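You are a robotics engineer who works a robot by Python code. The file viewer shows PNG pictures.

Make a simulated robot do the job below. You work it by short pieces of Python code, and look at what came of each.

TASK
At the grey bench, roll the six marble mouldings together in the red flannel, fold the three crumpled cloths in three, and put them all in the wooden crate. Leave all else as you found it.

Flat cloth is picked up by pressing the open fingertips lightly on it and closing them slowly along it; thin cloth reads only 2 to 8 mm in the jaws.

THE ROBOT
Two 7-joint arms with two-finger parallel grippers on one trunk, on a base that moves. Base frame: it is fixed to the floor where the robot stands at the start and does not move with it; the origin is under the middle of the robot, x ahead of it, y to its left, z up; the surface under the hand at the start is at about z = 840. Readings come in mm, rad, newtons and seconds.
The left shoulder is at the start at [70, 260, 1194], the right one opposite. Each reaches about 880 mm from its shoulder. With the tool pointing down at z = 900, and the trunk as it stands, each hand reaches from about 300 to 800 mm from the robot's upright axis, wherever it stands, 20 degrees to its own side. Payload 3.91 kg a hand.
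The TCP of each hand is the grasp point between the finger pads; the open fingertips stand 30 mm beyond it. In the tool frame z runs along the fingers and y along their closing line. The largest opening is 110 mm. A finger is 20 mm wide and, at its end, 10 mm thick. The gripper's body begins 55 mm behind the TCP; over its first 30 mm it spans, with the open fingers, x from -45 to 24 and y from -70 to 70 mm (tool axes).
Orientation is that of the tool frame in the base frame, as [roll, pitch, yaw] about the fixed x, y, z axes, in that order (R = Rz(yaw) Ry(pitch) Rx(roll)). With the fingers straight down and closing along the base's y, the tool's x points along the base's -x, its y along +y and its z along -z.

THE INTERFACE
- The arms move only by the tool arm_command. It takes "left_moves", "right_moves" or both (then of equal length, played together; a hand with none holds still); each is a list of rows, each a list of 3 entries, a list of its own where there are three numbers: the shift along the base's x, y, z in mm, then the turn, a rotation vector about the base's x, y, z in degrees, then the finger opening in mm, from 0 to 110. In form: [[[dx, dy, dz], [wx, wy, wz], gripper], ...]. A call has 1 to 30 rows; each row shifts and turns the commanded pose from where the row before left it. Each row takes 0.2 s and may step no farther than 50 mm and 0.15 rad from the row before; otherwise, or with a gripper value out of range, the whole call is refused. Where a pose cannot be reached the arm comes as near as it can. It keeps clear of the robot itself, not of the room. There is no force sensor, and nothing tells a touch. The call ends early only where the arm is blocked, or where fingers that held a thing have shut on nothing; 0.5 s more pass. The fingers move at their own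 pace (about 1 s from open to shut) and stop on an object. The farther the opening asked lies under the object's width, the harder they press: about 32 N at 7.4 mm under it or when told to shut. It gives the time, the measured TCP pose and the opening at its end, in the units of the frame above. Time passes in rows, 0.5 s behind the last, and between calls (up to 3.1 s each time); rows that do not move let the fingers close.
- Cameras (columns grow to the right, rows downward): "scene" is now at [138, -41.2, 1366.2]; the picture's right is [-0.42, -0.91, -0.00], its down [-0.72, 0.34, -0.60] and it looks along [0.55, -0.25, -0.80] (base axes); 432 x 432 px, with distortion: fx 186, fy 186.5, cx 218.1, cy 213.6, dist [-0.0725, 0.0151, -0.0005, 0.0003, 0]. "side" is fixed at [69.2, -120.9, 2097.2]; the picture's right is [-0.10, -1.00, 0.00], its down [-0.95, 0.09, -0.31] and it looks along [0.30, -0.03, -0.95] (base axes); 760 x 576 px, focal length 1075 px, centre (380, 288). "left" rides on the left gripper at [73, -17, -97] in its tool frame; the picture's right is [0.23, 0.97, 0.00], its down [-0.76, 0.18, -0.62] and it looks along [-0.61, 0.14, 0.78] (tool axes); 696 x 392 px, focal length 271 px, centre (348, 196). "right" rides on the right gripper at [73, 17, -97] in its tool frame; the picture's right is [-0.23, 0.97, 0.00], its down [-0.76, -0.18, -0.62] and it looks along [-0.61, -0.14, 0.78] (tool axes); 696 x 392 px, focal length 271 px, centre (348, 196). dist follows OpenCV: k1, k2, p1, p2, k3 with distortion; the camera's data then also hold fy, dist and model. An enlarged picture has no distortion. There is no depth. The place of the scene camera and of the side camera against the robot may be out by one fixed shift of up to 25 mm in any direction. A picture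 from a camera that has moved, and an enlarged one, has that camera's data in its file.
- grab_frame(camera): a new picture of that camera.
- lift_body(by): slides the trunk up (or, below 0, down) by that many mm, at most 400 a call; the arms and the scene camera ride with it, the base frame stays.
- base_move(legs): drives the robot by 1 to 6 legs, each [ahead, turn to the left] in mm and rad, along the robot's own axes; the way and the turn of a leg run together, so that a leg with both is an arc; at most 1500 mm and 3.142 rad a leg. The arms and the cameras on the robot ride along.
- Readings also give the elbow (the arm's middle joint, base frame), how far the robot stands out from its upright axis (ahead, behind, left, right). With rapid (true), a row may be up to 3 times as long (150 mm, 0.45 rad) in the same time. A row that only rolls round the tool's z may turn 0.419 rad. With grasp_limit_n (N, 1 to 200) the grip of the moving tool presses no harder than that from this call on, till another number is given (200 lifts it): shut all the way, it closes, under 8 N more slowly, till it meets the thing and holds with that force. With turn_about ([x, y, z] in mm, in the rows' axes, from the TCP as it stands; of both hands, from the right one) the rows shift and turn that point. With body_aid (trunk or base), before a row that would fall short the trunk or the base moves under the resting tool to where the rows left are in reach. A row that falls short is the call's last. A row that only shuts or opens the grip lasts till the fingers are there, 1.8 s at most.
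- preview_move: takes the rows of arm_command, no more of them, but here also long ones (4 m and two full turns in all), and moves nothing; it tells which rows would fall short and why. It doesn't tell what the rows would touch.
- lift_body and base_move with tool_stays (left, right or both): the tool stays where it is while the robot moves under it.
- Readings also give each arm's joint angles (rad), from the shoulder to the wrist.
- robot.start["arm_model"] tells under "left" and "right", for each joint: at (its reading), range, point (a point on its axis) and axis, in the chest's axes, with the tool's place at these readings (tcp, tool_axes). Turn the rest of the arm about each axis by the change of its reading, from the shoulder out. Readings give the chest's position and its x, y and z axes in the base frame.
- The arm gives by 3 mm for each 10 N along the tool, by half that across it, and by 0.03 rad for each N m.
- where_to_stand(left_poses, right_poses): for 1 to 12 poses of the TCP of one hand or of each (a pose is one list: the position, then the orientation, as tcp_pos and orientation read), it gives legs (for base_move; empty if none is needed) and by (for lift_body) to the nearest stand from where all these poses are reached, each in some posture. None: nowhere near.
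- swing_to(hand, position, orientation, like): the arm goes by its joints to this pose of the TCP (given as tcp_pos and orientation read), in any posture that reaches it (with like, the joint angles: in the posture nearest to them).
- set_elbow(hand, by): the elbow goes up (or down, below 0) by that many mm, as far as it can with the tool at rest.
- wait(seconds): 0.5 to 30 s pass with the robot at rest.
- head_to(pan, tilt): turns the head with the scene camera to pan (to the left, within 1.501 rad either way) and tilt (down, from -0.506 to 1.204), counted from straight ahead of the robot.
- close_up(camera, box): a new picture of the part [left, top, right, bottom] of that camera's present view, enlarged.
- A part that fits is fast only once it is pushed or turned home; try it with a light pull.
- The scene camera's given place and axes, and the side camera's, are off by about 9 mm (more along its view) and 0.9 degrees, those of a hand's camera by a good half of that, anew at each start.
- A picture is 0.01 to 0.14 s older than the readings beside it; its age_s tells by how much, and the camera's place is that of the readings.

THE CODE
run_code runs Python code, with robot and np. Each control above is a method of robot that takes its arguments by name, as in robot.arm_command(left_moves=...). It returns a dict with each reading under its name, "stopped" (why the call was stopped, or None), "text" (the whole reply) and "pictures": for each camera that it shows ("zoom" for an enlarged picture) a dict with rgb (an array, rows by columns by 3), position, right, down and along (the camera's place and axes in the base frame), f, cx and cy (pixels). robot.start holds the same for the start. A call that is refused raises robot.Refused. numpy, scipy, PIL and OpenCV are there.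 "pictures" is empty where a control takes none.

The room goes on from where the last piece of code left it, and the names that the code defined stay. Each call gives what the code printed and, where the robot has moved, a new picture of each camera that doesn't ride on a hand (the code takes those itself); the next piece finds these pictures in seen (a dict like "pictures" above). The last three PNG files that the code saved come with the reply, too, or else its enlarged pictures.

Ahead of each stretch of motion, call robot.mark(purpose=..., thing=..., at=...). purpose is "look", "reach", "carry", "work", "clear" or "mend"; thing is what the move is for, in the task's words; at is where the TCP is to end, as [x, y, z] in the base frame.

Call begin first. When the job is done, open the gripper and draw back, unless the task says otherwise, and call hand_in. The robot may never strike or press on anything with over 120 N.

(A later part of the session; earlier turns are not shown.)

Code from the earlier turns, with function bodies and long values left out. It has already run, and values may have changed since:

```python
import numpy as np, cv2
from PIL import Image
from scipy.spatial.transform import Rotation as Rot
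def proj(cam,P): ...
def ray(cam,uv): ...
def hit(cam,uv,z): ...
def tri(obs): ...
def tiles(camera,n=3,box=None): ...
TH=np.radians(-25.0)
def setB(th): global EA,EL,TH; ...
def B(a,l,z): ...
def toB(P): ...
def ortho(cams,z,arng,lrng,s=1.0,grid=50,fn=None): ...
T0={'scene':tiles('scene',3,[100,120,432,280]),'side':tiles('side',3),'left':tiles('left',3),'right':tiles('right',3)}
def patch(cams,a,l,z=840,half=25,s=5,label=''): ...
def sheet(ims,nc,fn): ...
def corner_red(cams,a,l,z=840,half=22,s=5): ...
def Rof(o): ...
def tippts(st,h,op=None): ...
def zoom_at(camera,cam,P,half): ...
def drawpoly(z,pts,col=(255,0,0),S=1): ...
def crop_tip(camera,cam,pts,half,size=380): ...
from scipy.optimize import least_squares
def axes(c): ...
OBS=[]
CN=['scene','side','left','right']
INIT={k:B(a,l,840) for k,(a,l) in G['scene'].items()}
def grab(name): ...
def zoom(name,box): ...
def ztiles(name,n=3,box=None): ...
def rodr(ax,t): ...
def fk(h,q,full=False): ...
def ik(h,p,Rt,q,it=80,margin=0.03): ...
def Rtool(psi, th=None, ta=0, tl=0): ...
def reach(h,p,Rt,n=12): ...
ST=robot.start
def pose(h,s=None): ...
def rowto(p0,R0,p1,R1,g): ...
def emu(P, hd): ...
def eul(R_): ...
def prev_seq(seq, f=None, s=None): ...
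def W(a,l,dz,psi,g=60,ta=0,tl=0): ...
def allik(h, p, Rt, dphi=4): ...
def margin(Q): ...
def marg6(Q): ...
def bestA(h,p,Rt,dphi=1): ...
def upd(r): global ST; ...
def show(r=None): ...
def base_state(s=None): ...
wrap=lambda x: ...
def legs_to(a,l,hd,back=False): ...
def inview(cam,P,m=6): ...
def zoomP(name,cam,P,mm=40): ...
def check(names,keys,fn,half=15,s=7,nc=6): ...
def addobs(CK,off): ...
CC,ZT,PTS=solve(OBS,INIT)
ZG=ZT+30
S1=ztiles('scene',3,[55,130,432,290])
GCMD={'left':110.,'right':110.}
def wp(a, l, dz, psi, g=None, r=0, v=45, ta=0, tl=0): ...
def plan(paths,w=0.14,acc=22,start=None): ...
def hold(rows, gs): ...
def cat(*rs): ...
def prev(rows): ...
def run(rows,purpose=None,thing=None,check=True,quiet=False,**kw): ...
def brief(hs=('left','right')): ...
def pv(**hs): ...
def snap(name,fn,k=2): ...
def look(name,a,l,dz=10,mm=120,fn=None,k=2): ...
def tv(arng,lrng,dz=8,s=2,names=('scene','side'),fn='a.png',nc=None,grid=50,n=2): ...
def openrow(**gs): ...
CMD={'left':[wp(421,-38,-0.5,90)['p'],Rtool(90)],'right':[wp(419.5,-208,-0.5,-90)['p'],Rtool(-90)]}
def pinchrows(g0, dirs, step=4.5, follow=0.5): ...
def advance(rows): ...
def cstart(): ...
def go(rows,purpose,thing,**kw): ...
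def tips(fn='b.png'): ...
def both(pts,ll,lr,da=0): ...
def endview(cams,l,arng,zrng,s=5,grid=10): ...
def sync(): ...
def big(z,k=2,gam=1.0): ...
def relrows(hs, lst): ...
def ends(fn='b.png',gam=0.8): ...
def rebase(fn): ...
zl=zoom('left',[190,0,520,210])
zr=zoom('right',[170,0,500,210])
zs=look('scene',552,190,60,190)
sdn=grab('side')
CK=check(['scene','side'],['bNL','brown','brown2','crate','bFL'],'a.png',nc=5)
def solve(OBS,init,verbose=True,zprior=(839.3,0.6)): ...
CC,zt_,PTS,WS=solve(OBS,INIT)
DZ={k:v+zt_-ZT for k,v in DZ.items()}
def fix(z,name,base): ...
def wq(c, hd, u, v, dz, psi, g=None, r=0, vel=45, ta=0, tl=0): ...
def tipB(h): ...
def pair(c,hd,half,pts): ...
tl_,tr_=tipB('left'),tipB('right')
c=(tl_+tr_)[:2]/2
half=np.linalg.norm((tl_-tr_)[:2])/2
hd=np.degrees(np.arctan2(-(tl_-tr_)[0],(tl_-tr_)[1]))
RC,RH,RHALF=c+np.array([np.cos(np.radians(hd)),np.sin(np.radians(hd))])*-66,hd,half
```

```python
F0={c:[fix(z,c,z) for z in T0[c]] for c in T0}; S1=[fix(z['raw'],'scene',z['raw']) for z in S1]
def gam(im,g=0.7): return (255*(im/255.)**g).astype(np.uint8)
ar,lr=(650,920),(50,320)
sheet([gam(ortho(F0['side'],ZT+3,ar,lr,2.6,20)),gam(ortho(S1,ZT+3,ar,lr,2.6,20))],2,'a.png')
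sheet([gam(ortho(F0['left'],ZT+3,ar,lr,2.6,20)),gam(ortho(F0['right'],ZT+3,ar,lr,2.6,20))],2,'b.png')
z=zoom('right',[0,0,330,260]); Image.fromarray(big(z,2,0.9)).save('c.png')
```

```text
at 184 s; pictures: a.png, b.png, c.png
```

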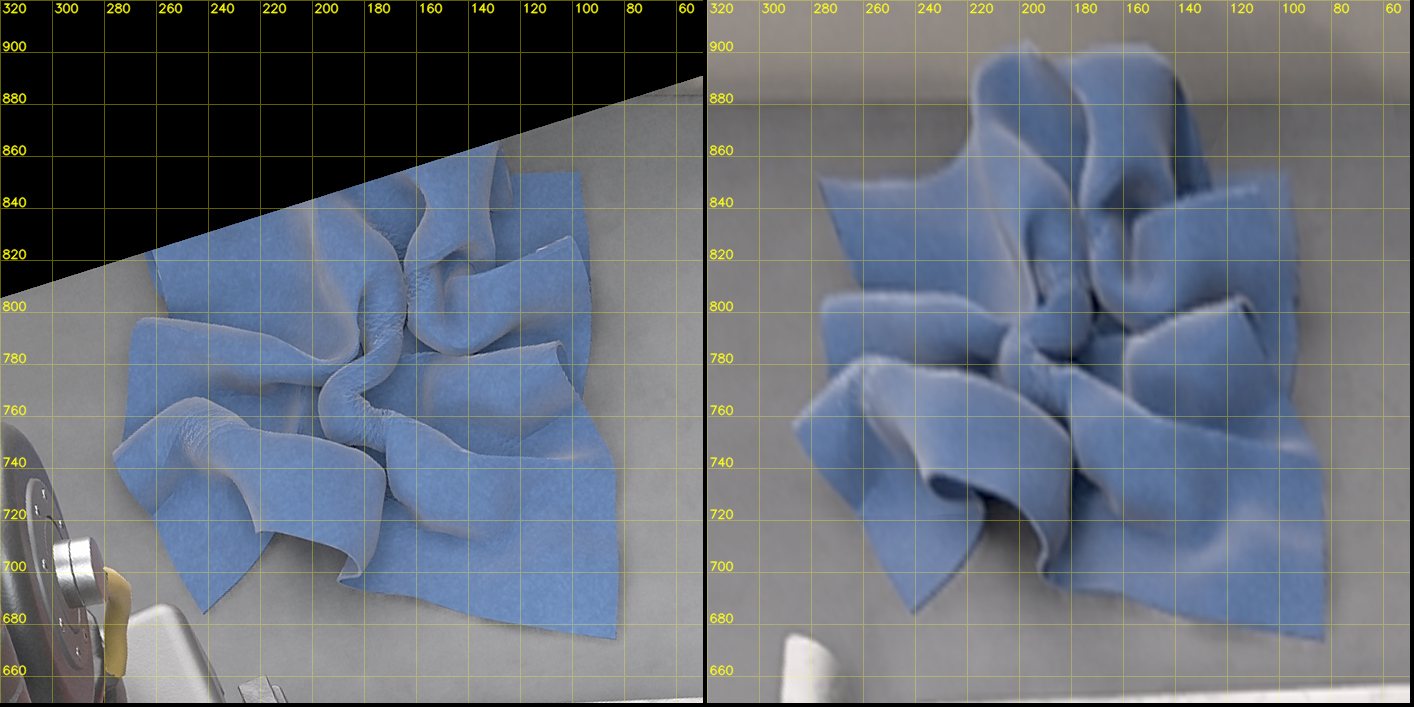

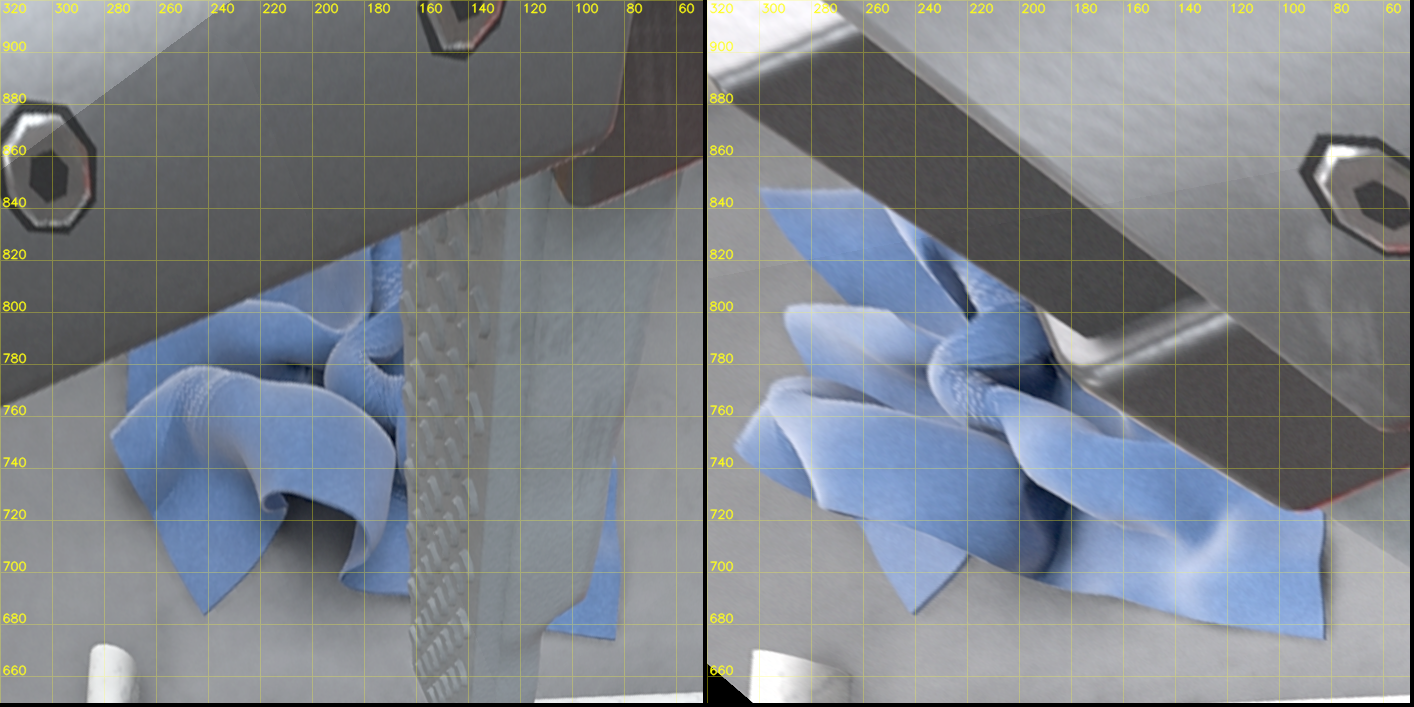

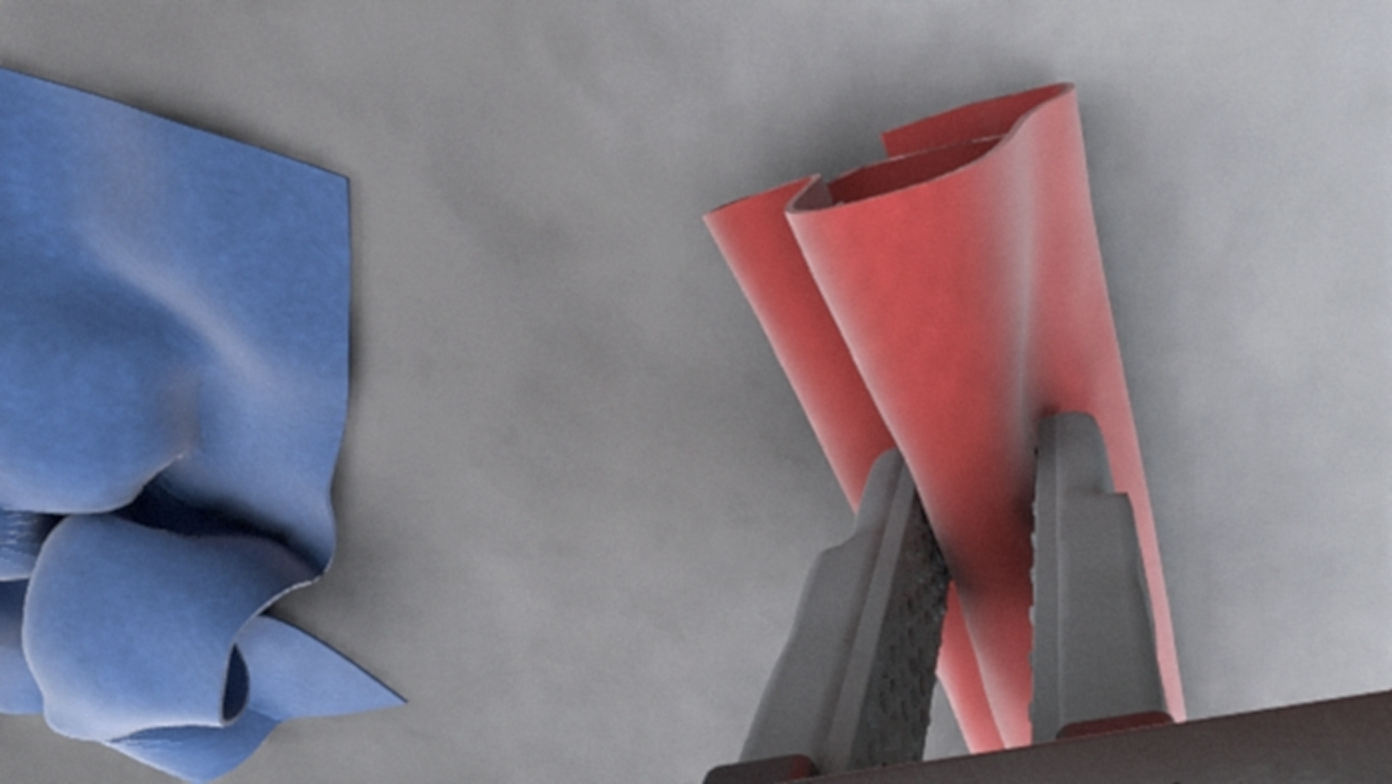

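```python
r0=cat(relrows(('left','right'),[(0,0,6,0,0)]),openrow(left=46,right=46)); 
advance(r0); GCMD.update(left=46,right=46)
r1=plan({'left':[wq(RC,RH,0,RHALF,85,90,46,r=15,vel=22),wq(RC,RH,30,100,95,70,30)],'right':[wq(RC,RH,0,-RHALF,85,-90,46,r=15,vel=22),wq(RC,RH,10,-100,95,-76,30)]},start=cstart())
run(cat(r0,r1),'clear','flannel roll'); advance(r1)
look('scene',RC[0],RC[1],20,170,'c.png'); ends('b.png')
robot.mark(purpose='reach',thing='blue cloth',at=B(619,243,ZG+95).tolist())
rebase(lambda:robot.base_move(legs=[[110.,float(np.radians(-9))]]))
tv((640,900),(40,320),dz=3,names=('scene','left','right'),n=1,s=1.7,grid=20)
```

```text
rows 8
  left tips [473.2 249.2  94.5] psi 102.3 lean [-0.2 -0.2] open 29.9 q [1.95, 0.14, -2.1, 1.62, -1.08, 0.35, 1.11] chest z 1192.8 t 186.4
  right tips [563.9  69.6  94.3] psi -43.7 lean [0.3 0.2] open 29.9 q [1.96, 0.2, -2.08, 1.76, -1.09, 0.29, 1.3] chest z 1192.8 t 186.4
base at [ 166.4  -68.9 1192.8] heading 24.1 stopped None
  left tips [621.7 234.1  95.6] psi 93.4 lean [-0.1 -0. ] open 29.9 q [1.95, 0.14, -2.1, 1.63, -1.08, 0.35, 1.11] chest z 1192.8 t 188.3
  right tips [683.5  42.6  95.6] psi -52.7 lean [0.5 0.2] open 29.9 q [1.96, 0.2, -2.08, 1.76, -1.09, 0.29, 1.3] chest z 1192.8 t 188.3
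at 188 s; pictures: scene, side, c.png, b.png, a.png
```

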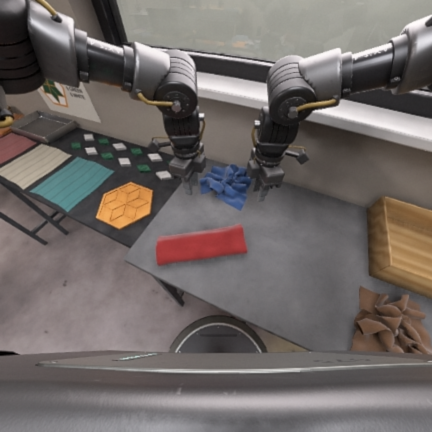

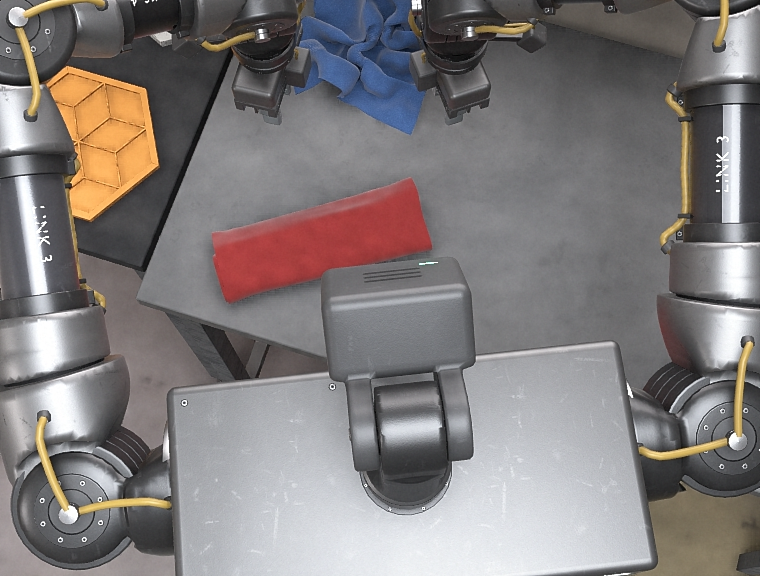

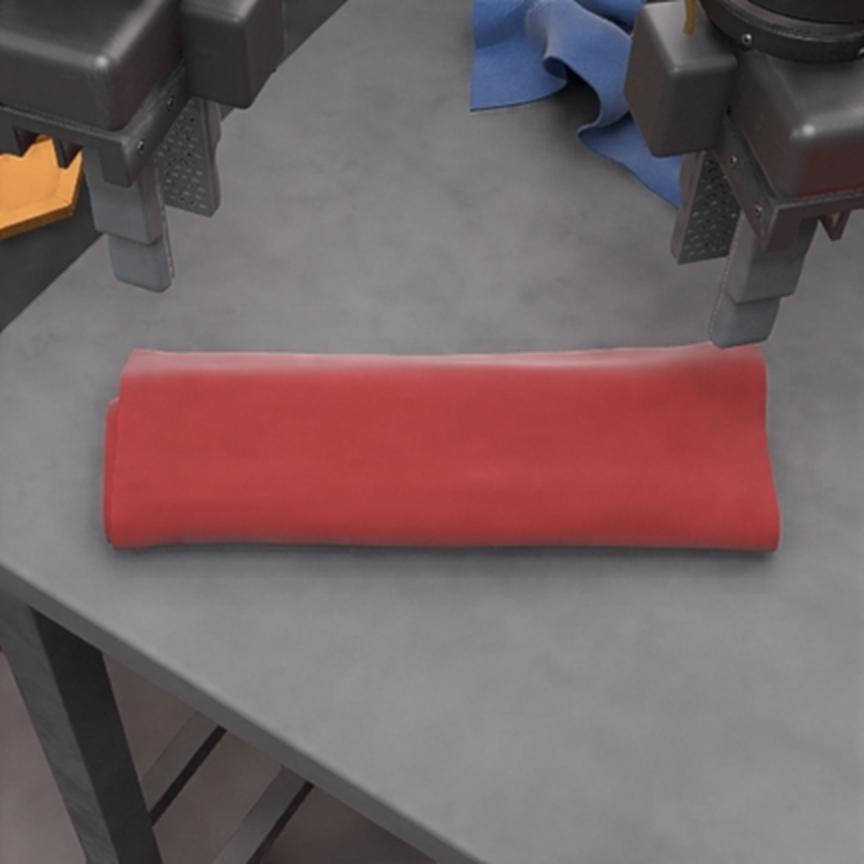

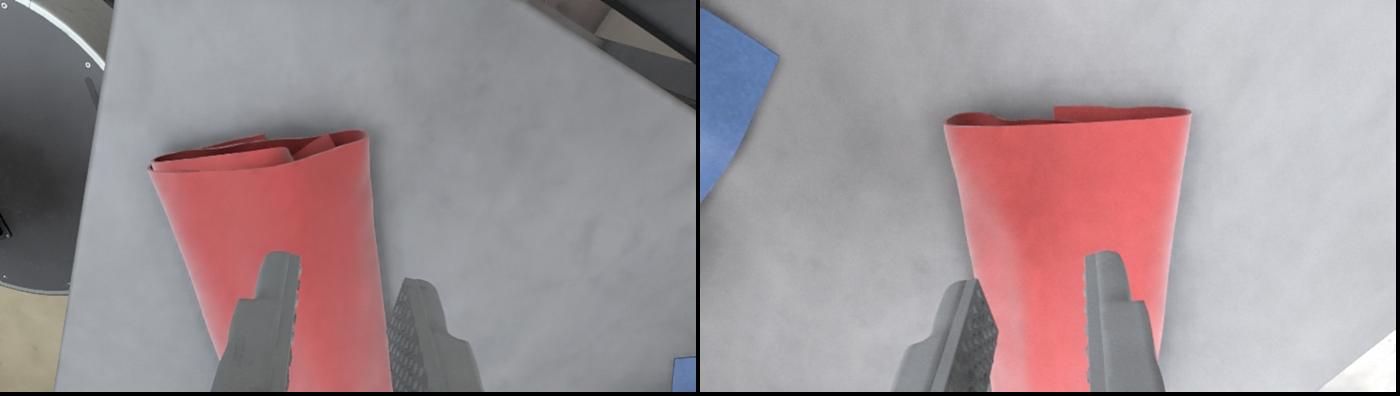

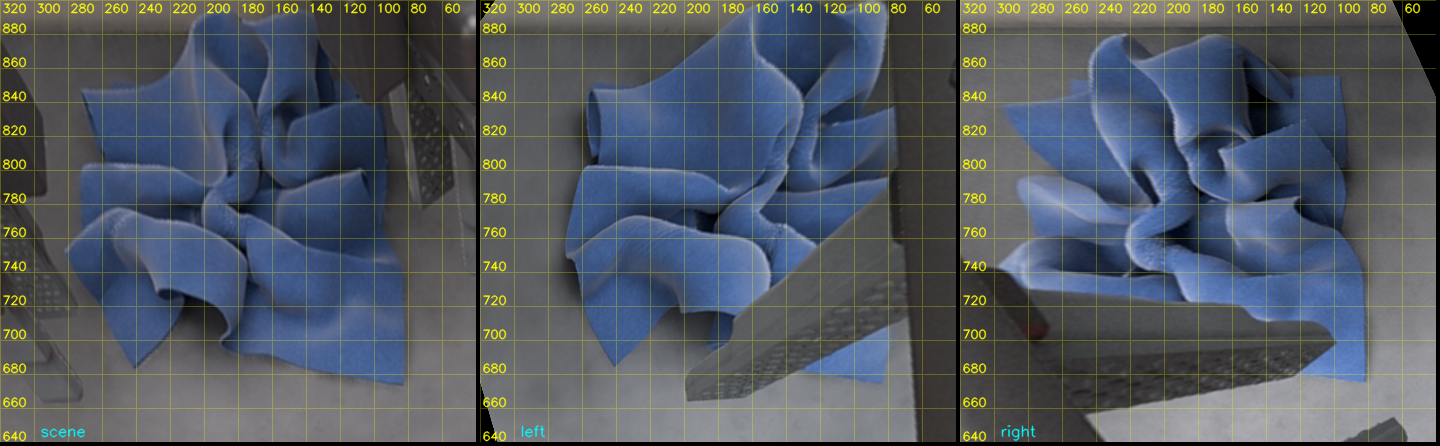

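```python
P={'left':[wp(705,238.5,45,83,22,r=15,v=30),wp(705,238.5,12,83,22,v=16)],'right':[wp(690,97,45,-48,22,r=15,v=30),wp(690,97,12,-48,22,v=16)]}
rows=plan(P,start=cstart()); t=prev(rows); print(t)
if 'every row' in t:
    go(rows,'reach','two corners of the blue cloth')
def tipmap(h,half=45,s=5,dz=3):
    t=tipB(h); cam=grab(h); z=zoomP(h,cam,B(t[0],t[1],ZT),half*1.1); ar=(t[0]-half,t[0]+half); lr=(t[1]-half,t[1]+half)
    o=gam(ortho(z,ZT+dz,ar,lr,s,10),0.8)
    for sg,pts in tippts(ST,h).items():
        q=toB(pts); cv2.polylines(o,[np.int32(np.stack([(lr[1]-q[:,1])*s,(ar[1]-q[:,0])*s],1))],True,(255,0,0),1)
    return o
sheet([tipmap('left'),tipmap('right')],2,'a.png'); tips()
```

```text
every row is in reach
rows 7
  left tips [707.8 237.3  10.5] psi 83.0 lean [-0.4  0. ] open 21.8 q [1.73, -0.08, -2.24, 1.07, -1.02, 0.46, 0.68] chest z 1192.3 t 190.3
  right tips [692.4  96.3  10.4] psi -48.4 lean [0.5 0. ] open 22.1 q [1.78, 0.04, -2.14, 1.5, -1.02, 0.24, 1.15] chest z 1192.3 t 190.3
   meas-cmd {'left': [3.0, -1.2, -1.5], 'right': [2.2, -0.7, -1.6]}
at 190 s; pictures: scene, side, a.png, b.png
```

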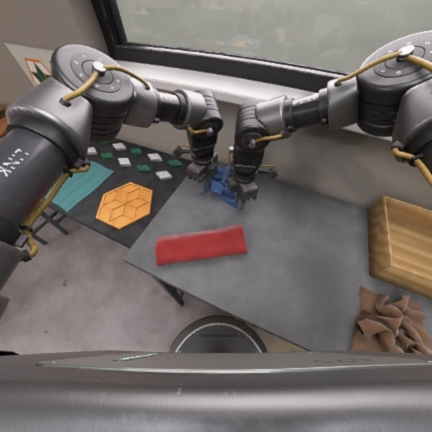

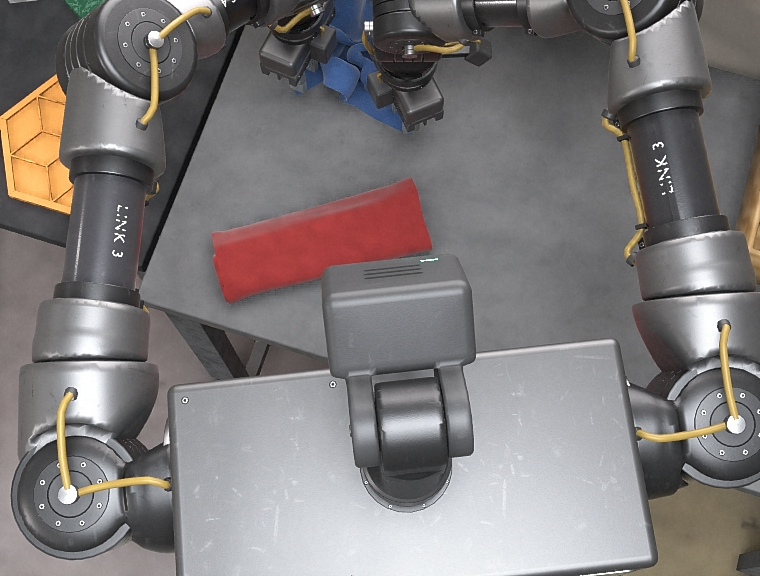

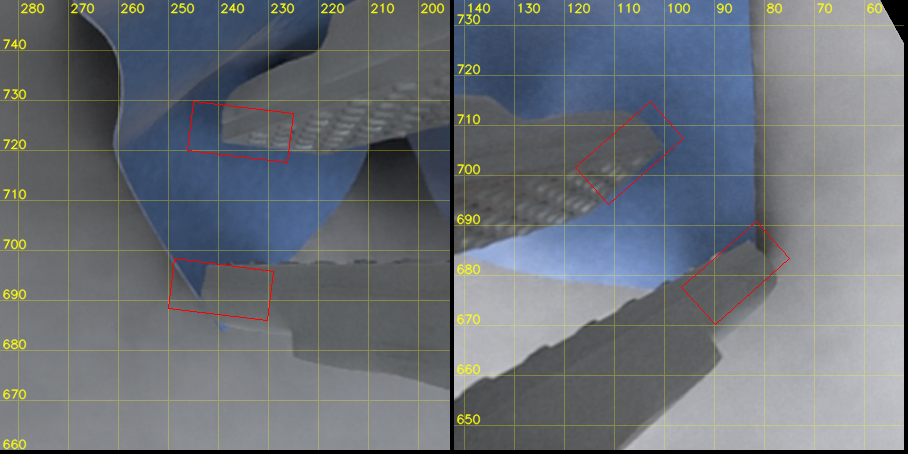

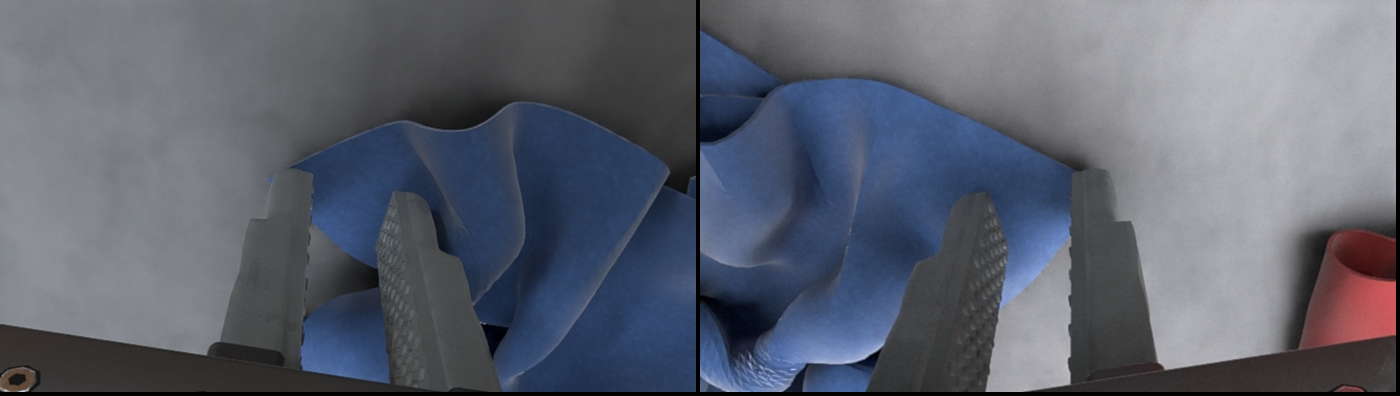

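```python
sync()
go({'left':[wp(705.3,238.5,-0.2,83,v=6)],'right':[wp(690,96.5,-0.2,-48,v=6)]},'reach','two corners of the blue cloth',quiet=True)
go(pinchrows(22,{'left':EA,'right':EA},follow=0),'reach','two corners of the blue cloth',check=False,grasp_limit_n=25)
tips()
```

```text
meas-cmd {'left': [-0.4, -0.5, 2.9], 'right': [0.6, -0.4, 3.4]}
rows 6
  left tips [704.6 238.5   2.8] psi 83.0 lean [ 0.2 -0.3] open 0.0 q [1.72, -0.06, -2.23, 1.09, -1.01, 0.43, 0.69] chest z 1192.3 t 194.3
  right tips [689.9  96.6   3.4] psi -48.1 lean [0.2 0.3] open 0.0 q [1.76, 0.04, -2.14, 1.49, -1.02, 0.23, 1.14] chest z 1192.3 t 194.3
   meas-cmd {'left': [-0.8, 0.1, 3.0], 'right': [-0.2, -0.1, 3.6]}
at 194 s; pictures: scene, side, b.png
```

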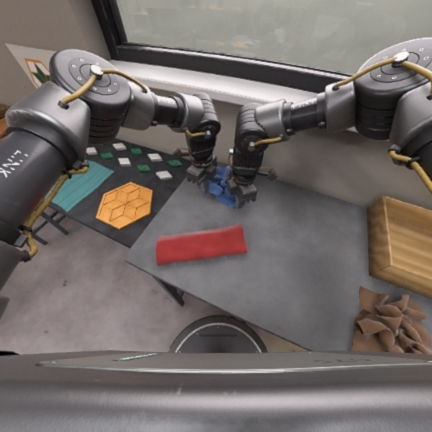

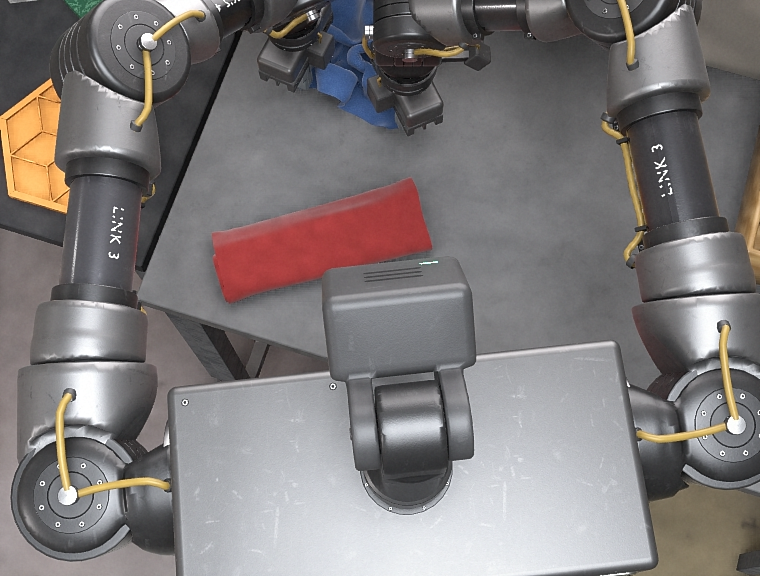

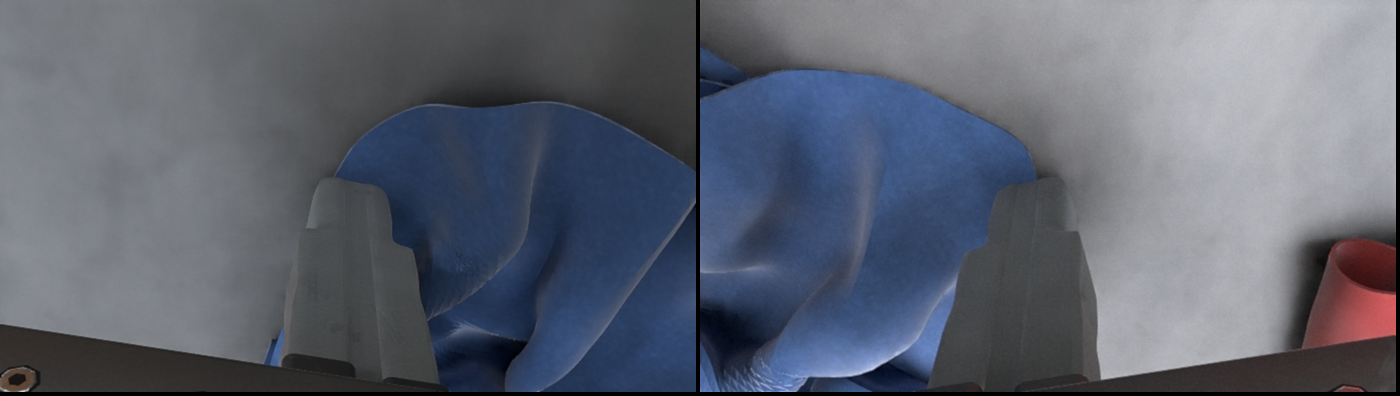

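```python
go(relrows(('left','right'),[(0,0,6,0,0),(0,0,10,0,0),(0,0,8,0,0)]),'mend','two corners of the blue cloth',check=False)
sheet([tipmap('left'),tipmap('right')],2,'a.png'); tips()
look('scene',720,170,10,130,'c.png')
```

```text
rows 3
  left tips [704.9 239.2  24.2] psi 83.0 lean [ 0.1 -0.2] open 0.0 q [1.76, -0.05, -2.22, 1.12, -1.04, 0.45, 0.69] chest z 1192.2 t 195.4
  right tips [690.   96.1  23.8] psi -48.1 lean [0.  0.3] open 0.0 q [1.81, 0.05, -2.14, 1.52, -1.02, 0.26, 1.16] chest z 1192.2 t 195.4
   meas-cmd {'left': [-0.5, 0.8, 0.4], 'right': [-0.0, -0.5, -0.0]}
at 195 s; pictures: scene, side, a.png, b.png, c.png
```

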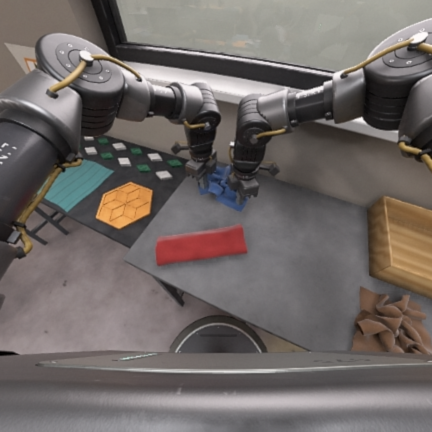

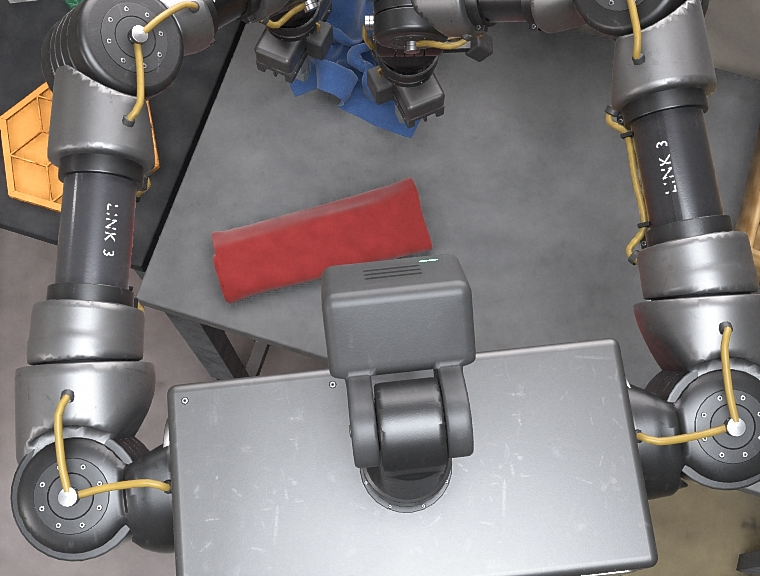

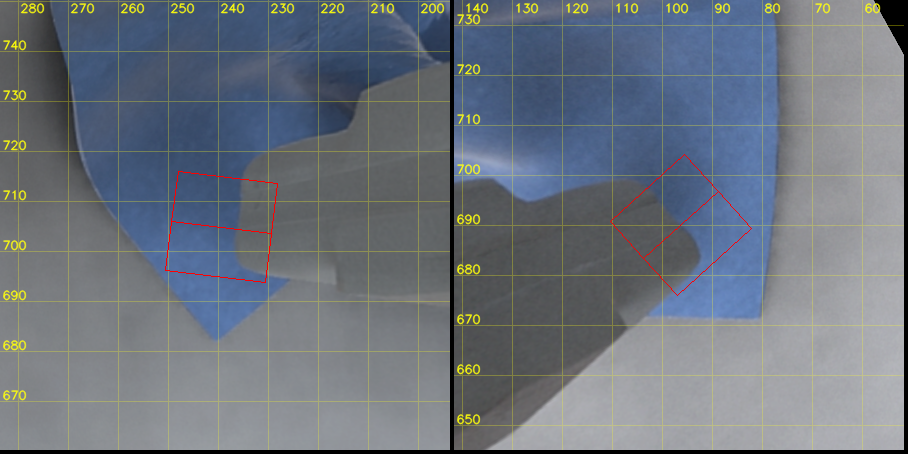

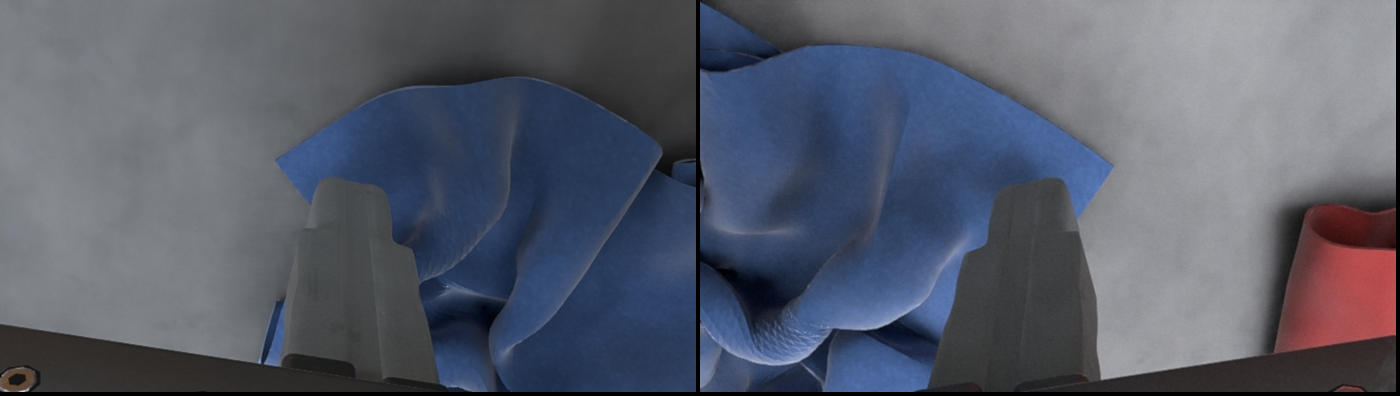

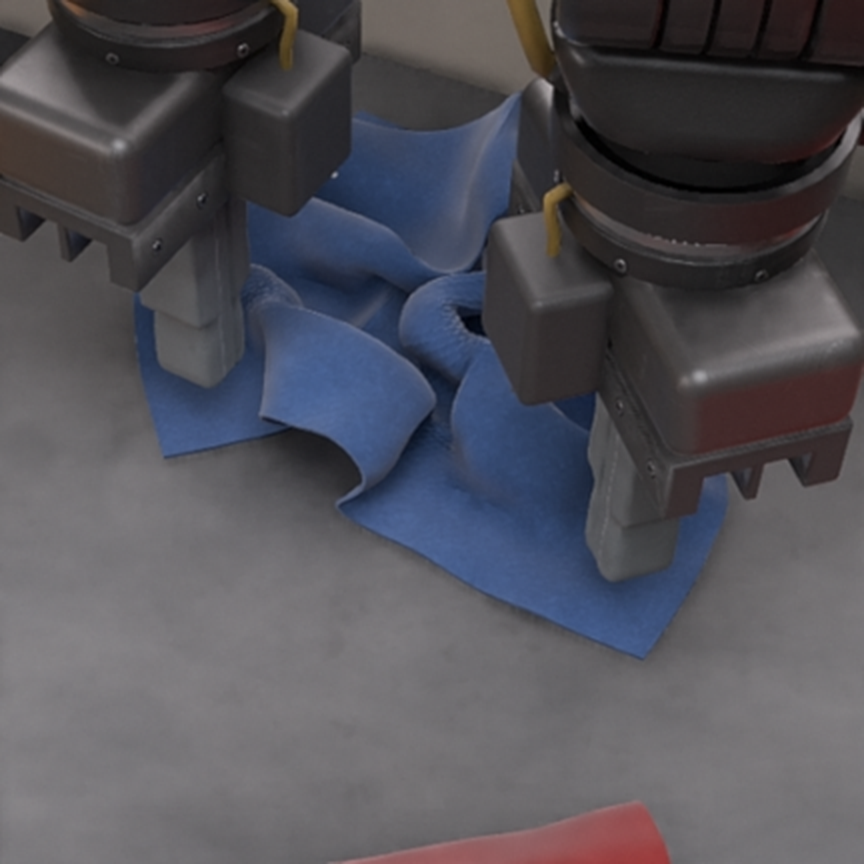

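```python
def dirB(deg): return np.cos(np.radians(deg))*EA+np.sin(np.radians(deg))*EL
P={'left':[wp(708.3,246.8,24,130,32,r=5,v=20),wp(708.3,246.8,-0.2,130,32,v=8)],'right':[wp(696.3,91.2,24,-93,32,r=5,v=20),wp(696.3,91.2,-0.2,-93,32,v=8)]}
go(P,'mend','two corners of the blue cloth')
sheet([tipmap('left'),tipmap('right')],2,'a.png')
go(pinchrows(32,{'left':dirB(40),'right':dirB(-3)}),'mend','two corners of the blue cloth',check=False)
tips()
```

```text
rows 10
  left tips [707.9 246.8   2.8] psi 129.7 lean [0.4 0.2] open 32.0 q [1.64, -0.03, -2.04, 0.99, -1.2, 0.31, 1.34] chest z 1191.7 t 197.9
  right tips [696.2  91.3   3.3] psi -92.9 lean [0.2 0.2] open 32.3 q [1.71, 0.08, -2.05, 1.46, -1.12, 0.18, 1.86] chest z 1191.7 t 197.9
   meas-cmd {'left': [-0.6, -0.0, 3.0], 'right': [-0.2, 0.0, 3.5]}
rows 8
  left tips [717.8 255.2   2.8] psi 129.9 lean [0.5 0. ] open 2.4 q [1.63, -0.06, -2.07, 0.9, -1.2, 0.35, 1.29] chest z 1191.5 t 200.5
  right tips [709.1  90.6   3.3] psi -92.9 lean [0.2 0.1] open 2.4 q [1.71, 0.08, -2.05, 1.42, -1.12, 0.2, 1.82] chest z 1191.5 t 200.5
   meas-cmd {'left': [-1.5, -0.6, 3.0], 'right': [-1.3, 0.0, 3.5]}
at 201 s; pictures: scene, side, a.png, b.png
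```

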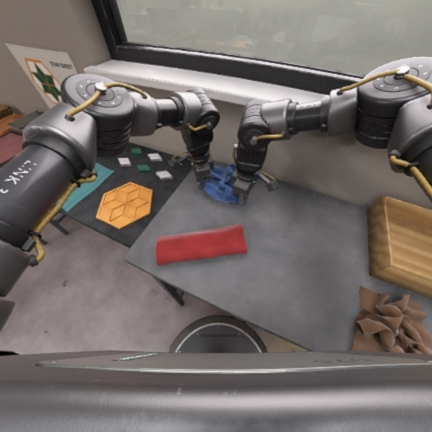

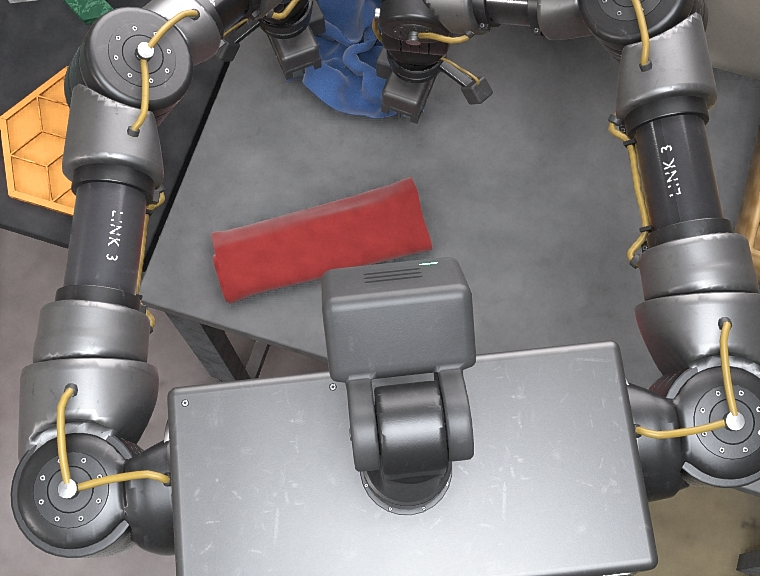

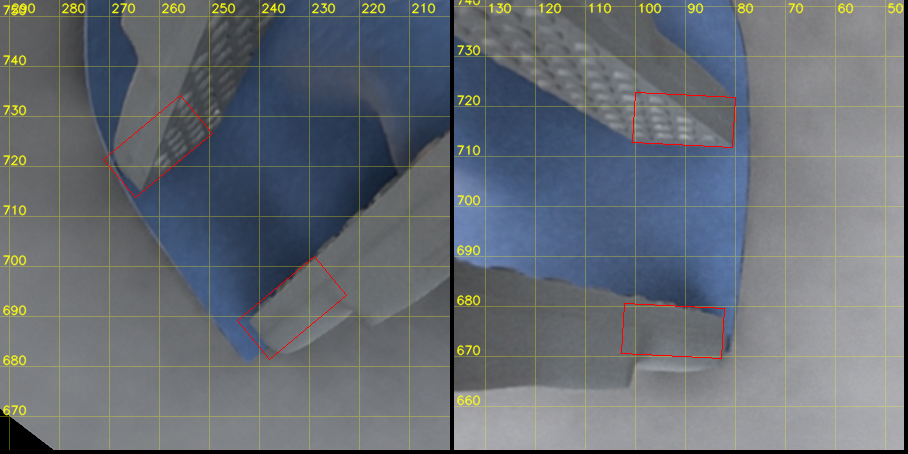

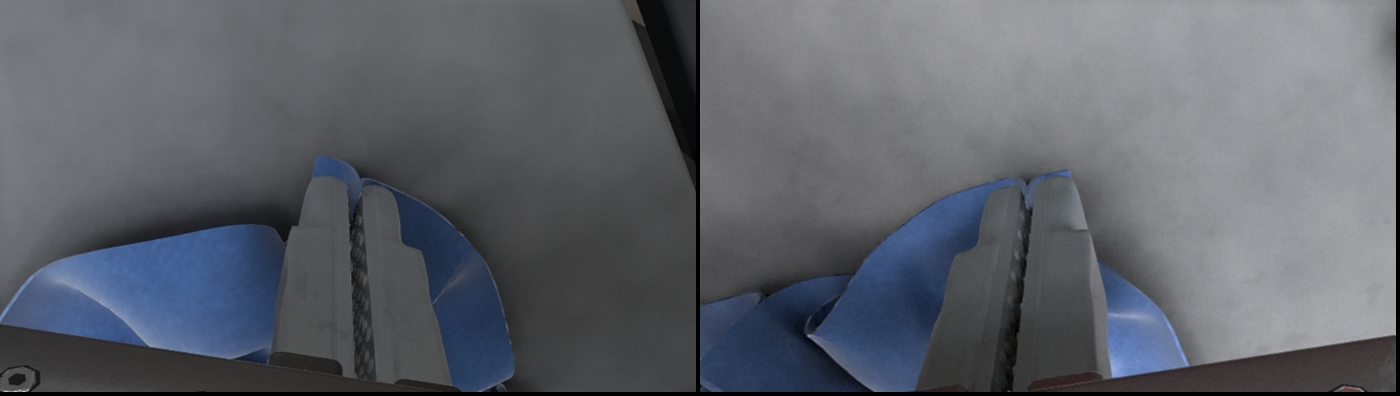

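```python
def rframe():
    c,th=base_state(); return toB(c)[:2],np.degrees(th-TH)
c,hd=rframe()
P={'left':[wq(c,hd,622,78,45,103,r=25,vel=22),wq(c,hd,560,100,190,94,r=60,vel=36),wq(c,hd,525,104,335,90,vel=36)],
   'right':[wq(c,hd,560,-84,45,-113,r=25,vel=22),wq(c,hd,545,-100,190,-96,r=60,vel=36),wq(c,hd,525,-104,335,-90,vel=36)]}
go(P,'work','shake out the blue cloth')
def hangview(fn='a.png',u=None,s=2.2,w=200,zr=(-10,380)):
    c,hd=rframe(); mid=(tipB('left')+tipB('right'))/2; d=dirB(hd); v=dirB(hd+90); P0=B(mid[0],mid[1],ZT)
    cam=grab('scene'); uv=proj(cam,[P0+v*y+[0,0,z] for y in(-w,w) for z in zr])
    box=[max(0,uv[:,0].min()-3),max(0,uv[:,1].min()-3),min(432,uv[:,0].max()+3),min(432,uv[:,1].max()+3)]
    cams=ztiles('scene',2,box); Y=np.arange(w,-w,-1/s); Zs=np.arange(zr[1],zr[0],-1/s); YY,ZZ=np.meshgrid(Y,Zs)
    Pp=P0+YY.reshape(-1,1)*v+ZZ.reshape(-1,1)*np.array([0,0,1.]); out=np.zeros(YY.shape+(3,),np.uint8); best=np.zeros(YY.shape)
    for cm in cams:
        q=proj(cm,Pp).reshape(YY.shape+(2,)).astype(np.float32); H,W_=cm['rgb'].shape[:2]
        m=np.minimum(np.minimum(q[...,0],W_-q[...,0]),np.minimum(q[...,1],H-q[...,1]))
        im=cv2.remap(np.ascontiguousarray(cm['rgb']),q[...,0]-0.5,q[...,1]-0.5,cv2.INTER_CUBIC); k=m>best; out[k]=im[k]; best[k]=m[k]
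    out=gam(out,0.8); o=out.copy()
    for y in range(-w,w+1,20): x=int((w-y)*s); cv2.line(o,(x,0),(x,o.shape[0]),(255,255,0),1)
    for z in range(0,zr[1],20): yy=int((zr[1]-z)*s); cv2.line(o,(0,yy),(o.shape[1],yy),(255,255,0),1)
    out=cv2.addWeighted(out,0.85,o,0.15,0)
    for y in range(-w,w+1,20): cv2.putText(out,str(y),(int((w-y)*s)+1,11),0,0.35,(255,255,0),1,cv2.LINE_AA)
    for z in range(0,zr[1],20): cv2.putText(out,str(z),(1,int((zr[1]-z)*s)-1),0,0.35,(255,255,0),1,cv2.LINE_AA)
    Image.fromarray(out).save(fn)
def hands(fn='b.png',g=0.8): sheet([gam(grab('left')['rgb'],g),gam(grab('right')['rgb'],1.0)],2,fn)
hangview(); hands()
```

```text
rows 12
  left tips [603.2 239.4 336. ] psi 113.8 lean [ 0.  -0.2] open 2.4 q [2.42, 0.12, -2.09, 1.49, -1.26, 0.87, 1.28] chest z 1192.6 t 203.4
  right tips [688.8  49.4 335. ] psi -66.0 lean [0.2 0.4] open 2.4 q [2.43, 0.12, -2.12, 1.51, -1.22, 0.87, 1.3] chest z 1192.6 t 203.4
   meas-cmd {'left': [-0.5, -0.3, 1.0], 'right': [0.3, -0.6, -0.0]}
at 206 s; pictures: scene, side, a.png, b.png
```

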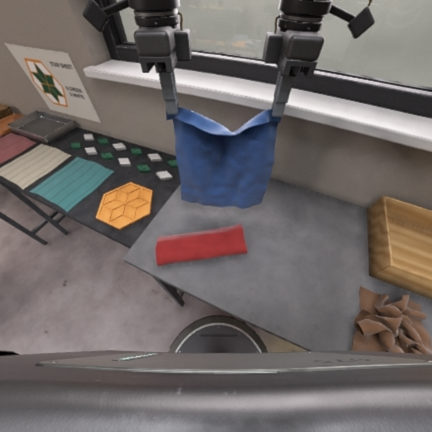

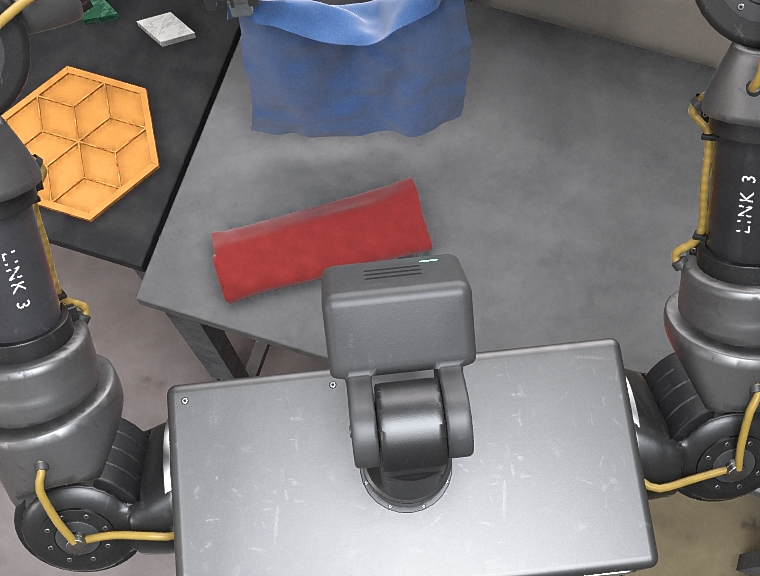

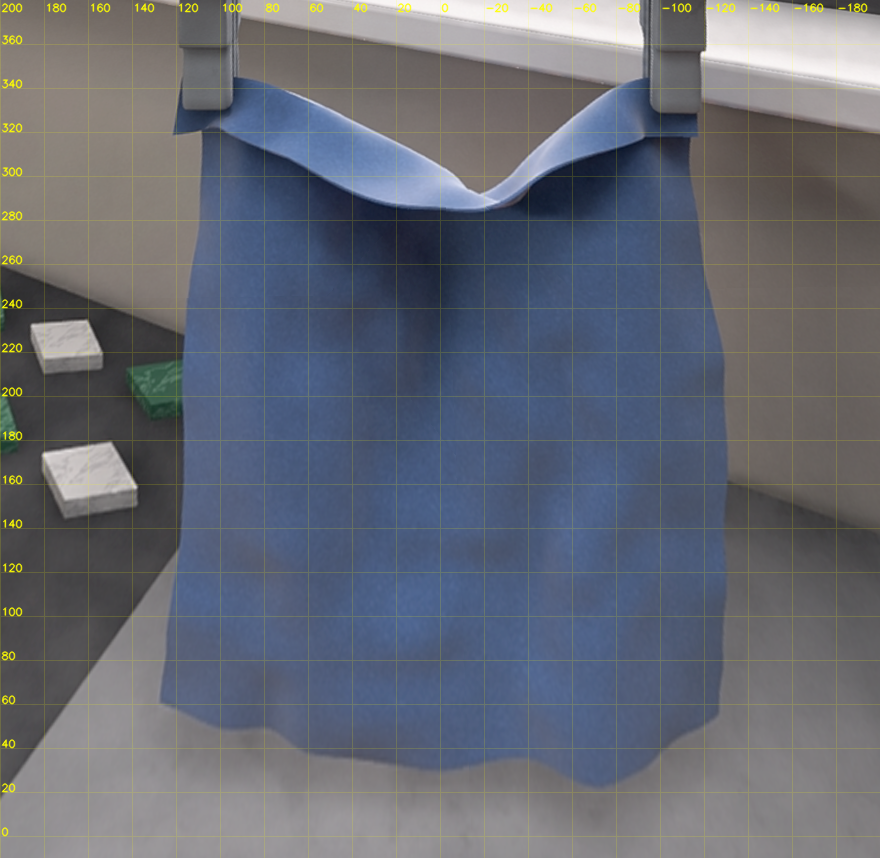

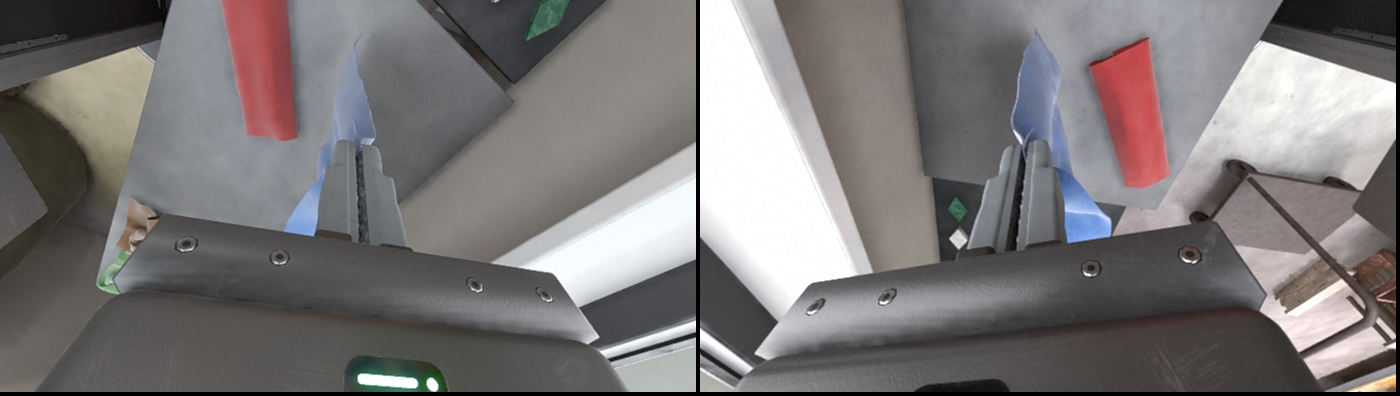

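```python
go(pair(c,hd,115.5,[(525,335,dict(vel=8))]),'work','shake out the blue cloth')
robot.mark(purpose='carry',thing='blue cloth',at=B(702,-28,ZG+335).tolist())
rebase(lambda:robot.base_move(legs=[[0.,float(np.radians(-32))]])); 
hangview(); hands()
```

```text
rows 2
  left tips [599.2 250.4 335.9] psi 113.8 lean [ 0.1 -0.3] open 2.4 q [2.42, 0.14, -2.1, 1.51, -1.26, 0.86, 1.26] chest z 1192.6 t 207.1
  right tips [693.1  38.6 335. ] psi -66.0 lean [0.1 0.3] open 2.4 q [2.43, 0.15, -2.12, 1.52, -1.23, 0.86, 1.29] chest z 1192.6 t 207.1
   meas-cmd {'left': [0.2, 0.2, 0.9], 'right': [0.0, -1.0, -0.0]}
base at [ 167.7  -69.7 1192.6] heading -7.6 stopped None
  left tips [701.9 -25.2 335.9] psi 82.1 lean [-0.  -0.2] open 2.4 q [2.42, 0.14, -2.1, 1.51, -1.26, 0.86, 1.26] chest z 1192.6 t 209.9
  right tips [ 671.2 -254.2  335. ] psi -97.5 lean [0.2 0.1] open 2.4 q [2.43, 0.14, -2.13, 1.52, -1.23, 0.87, 1.28] chest z 1192.6 t 209.9
at 211 s; pictures: scene, side, a.png, b.png
```

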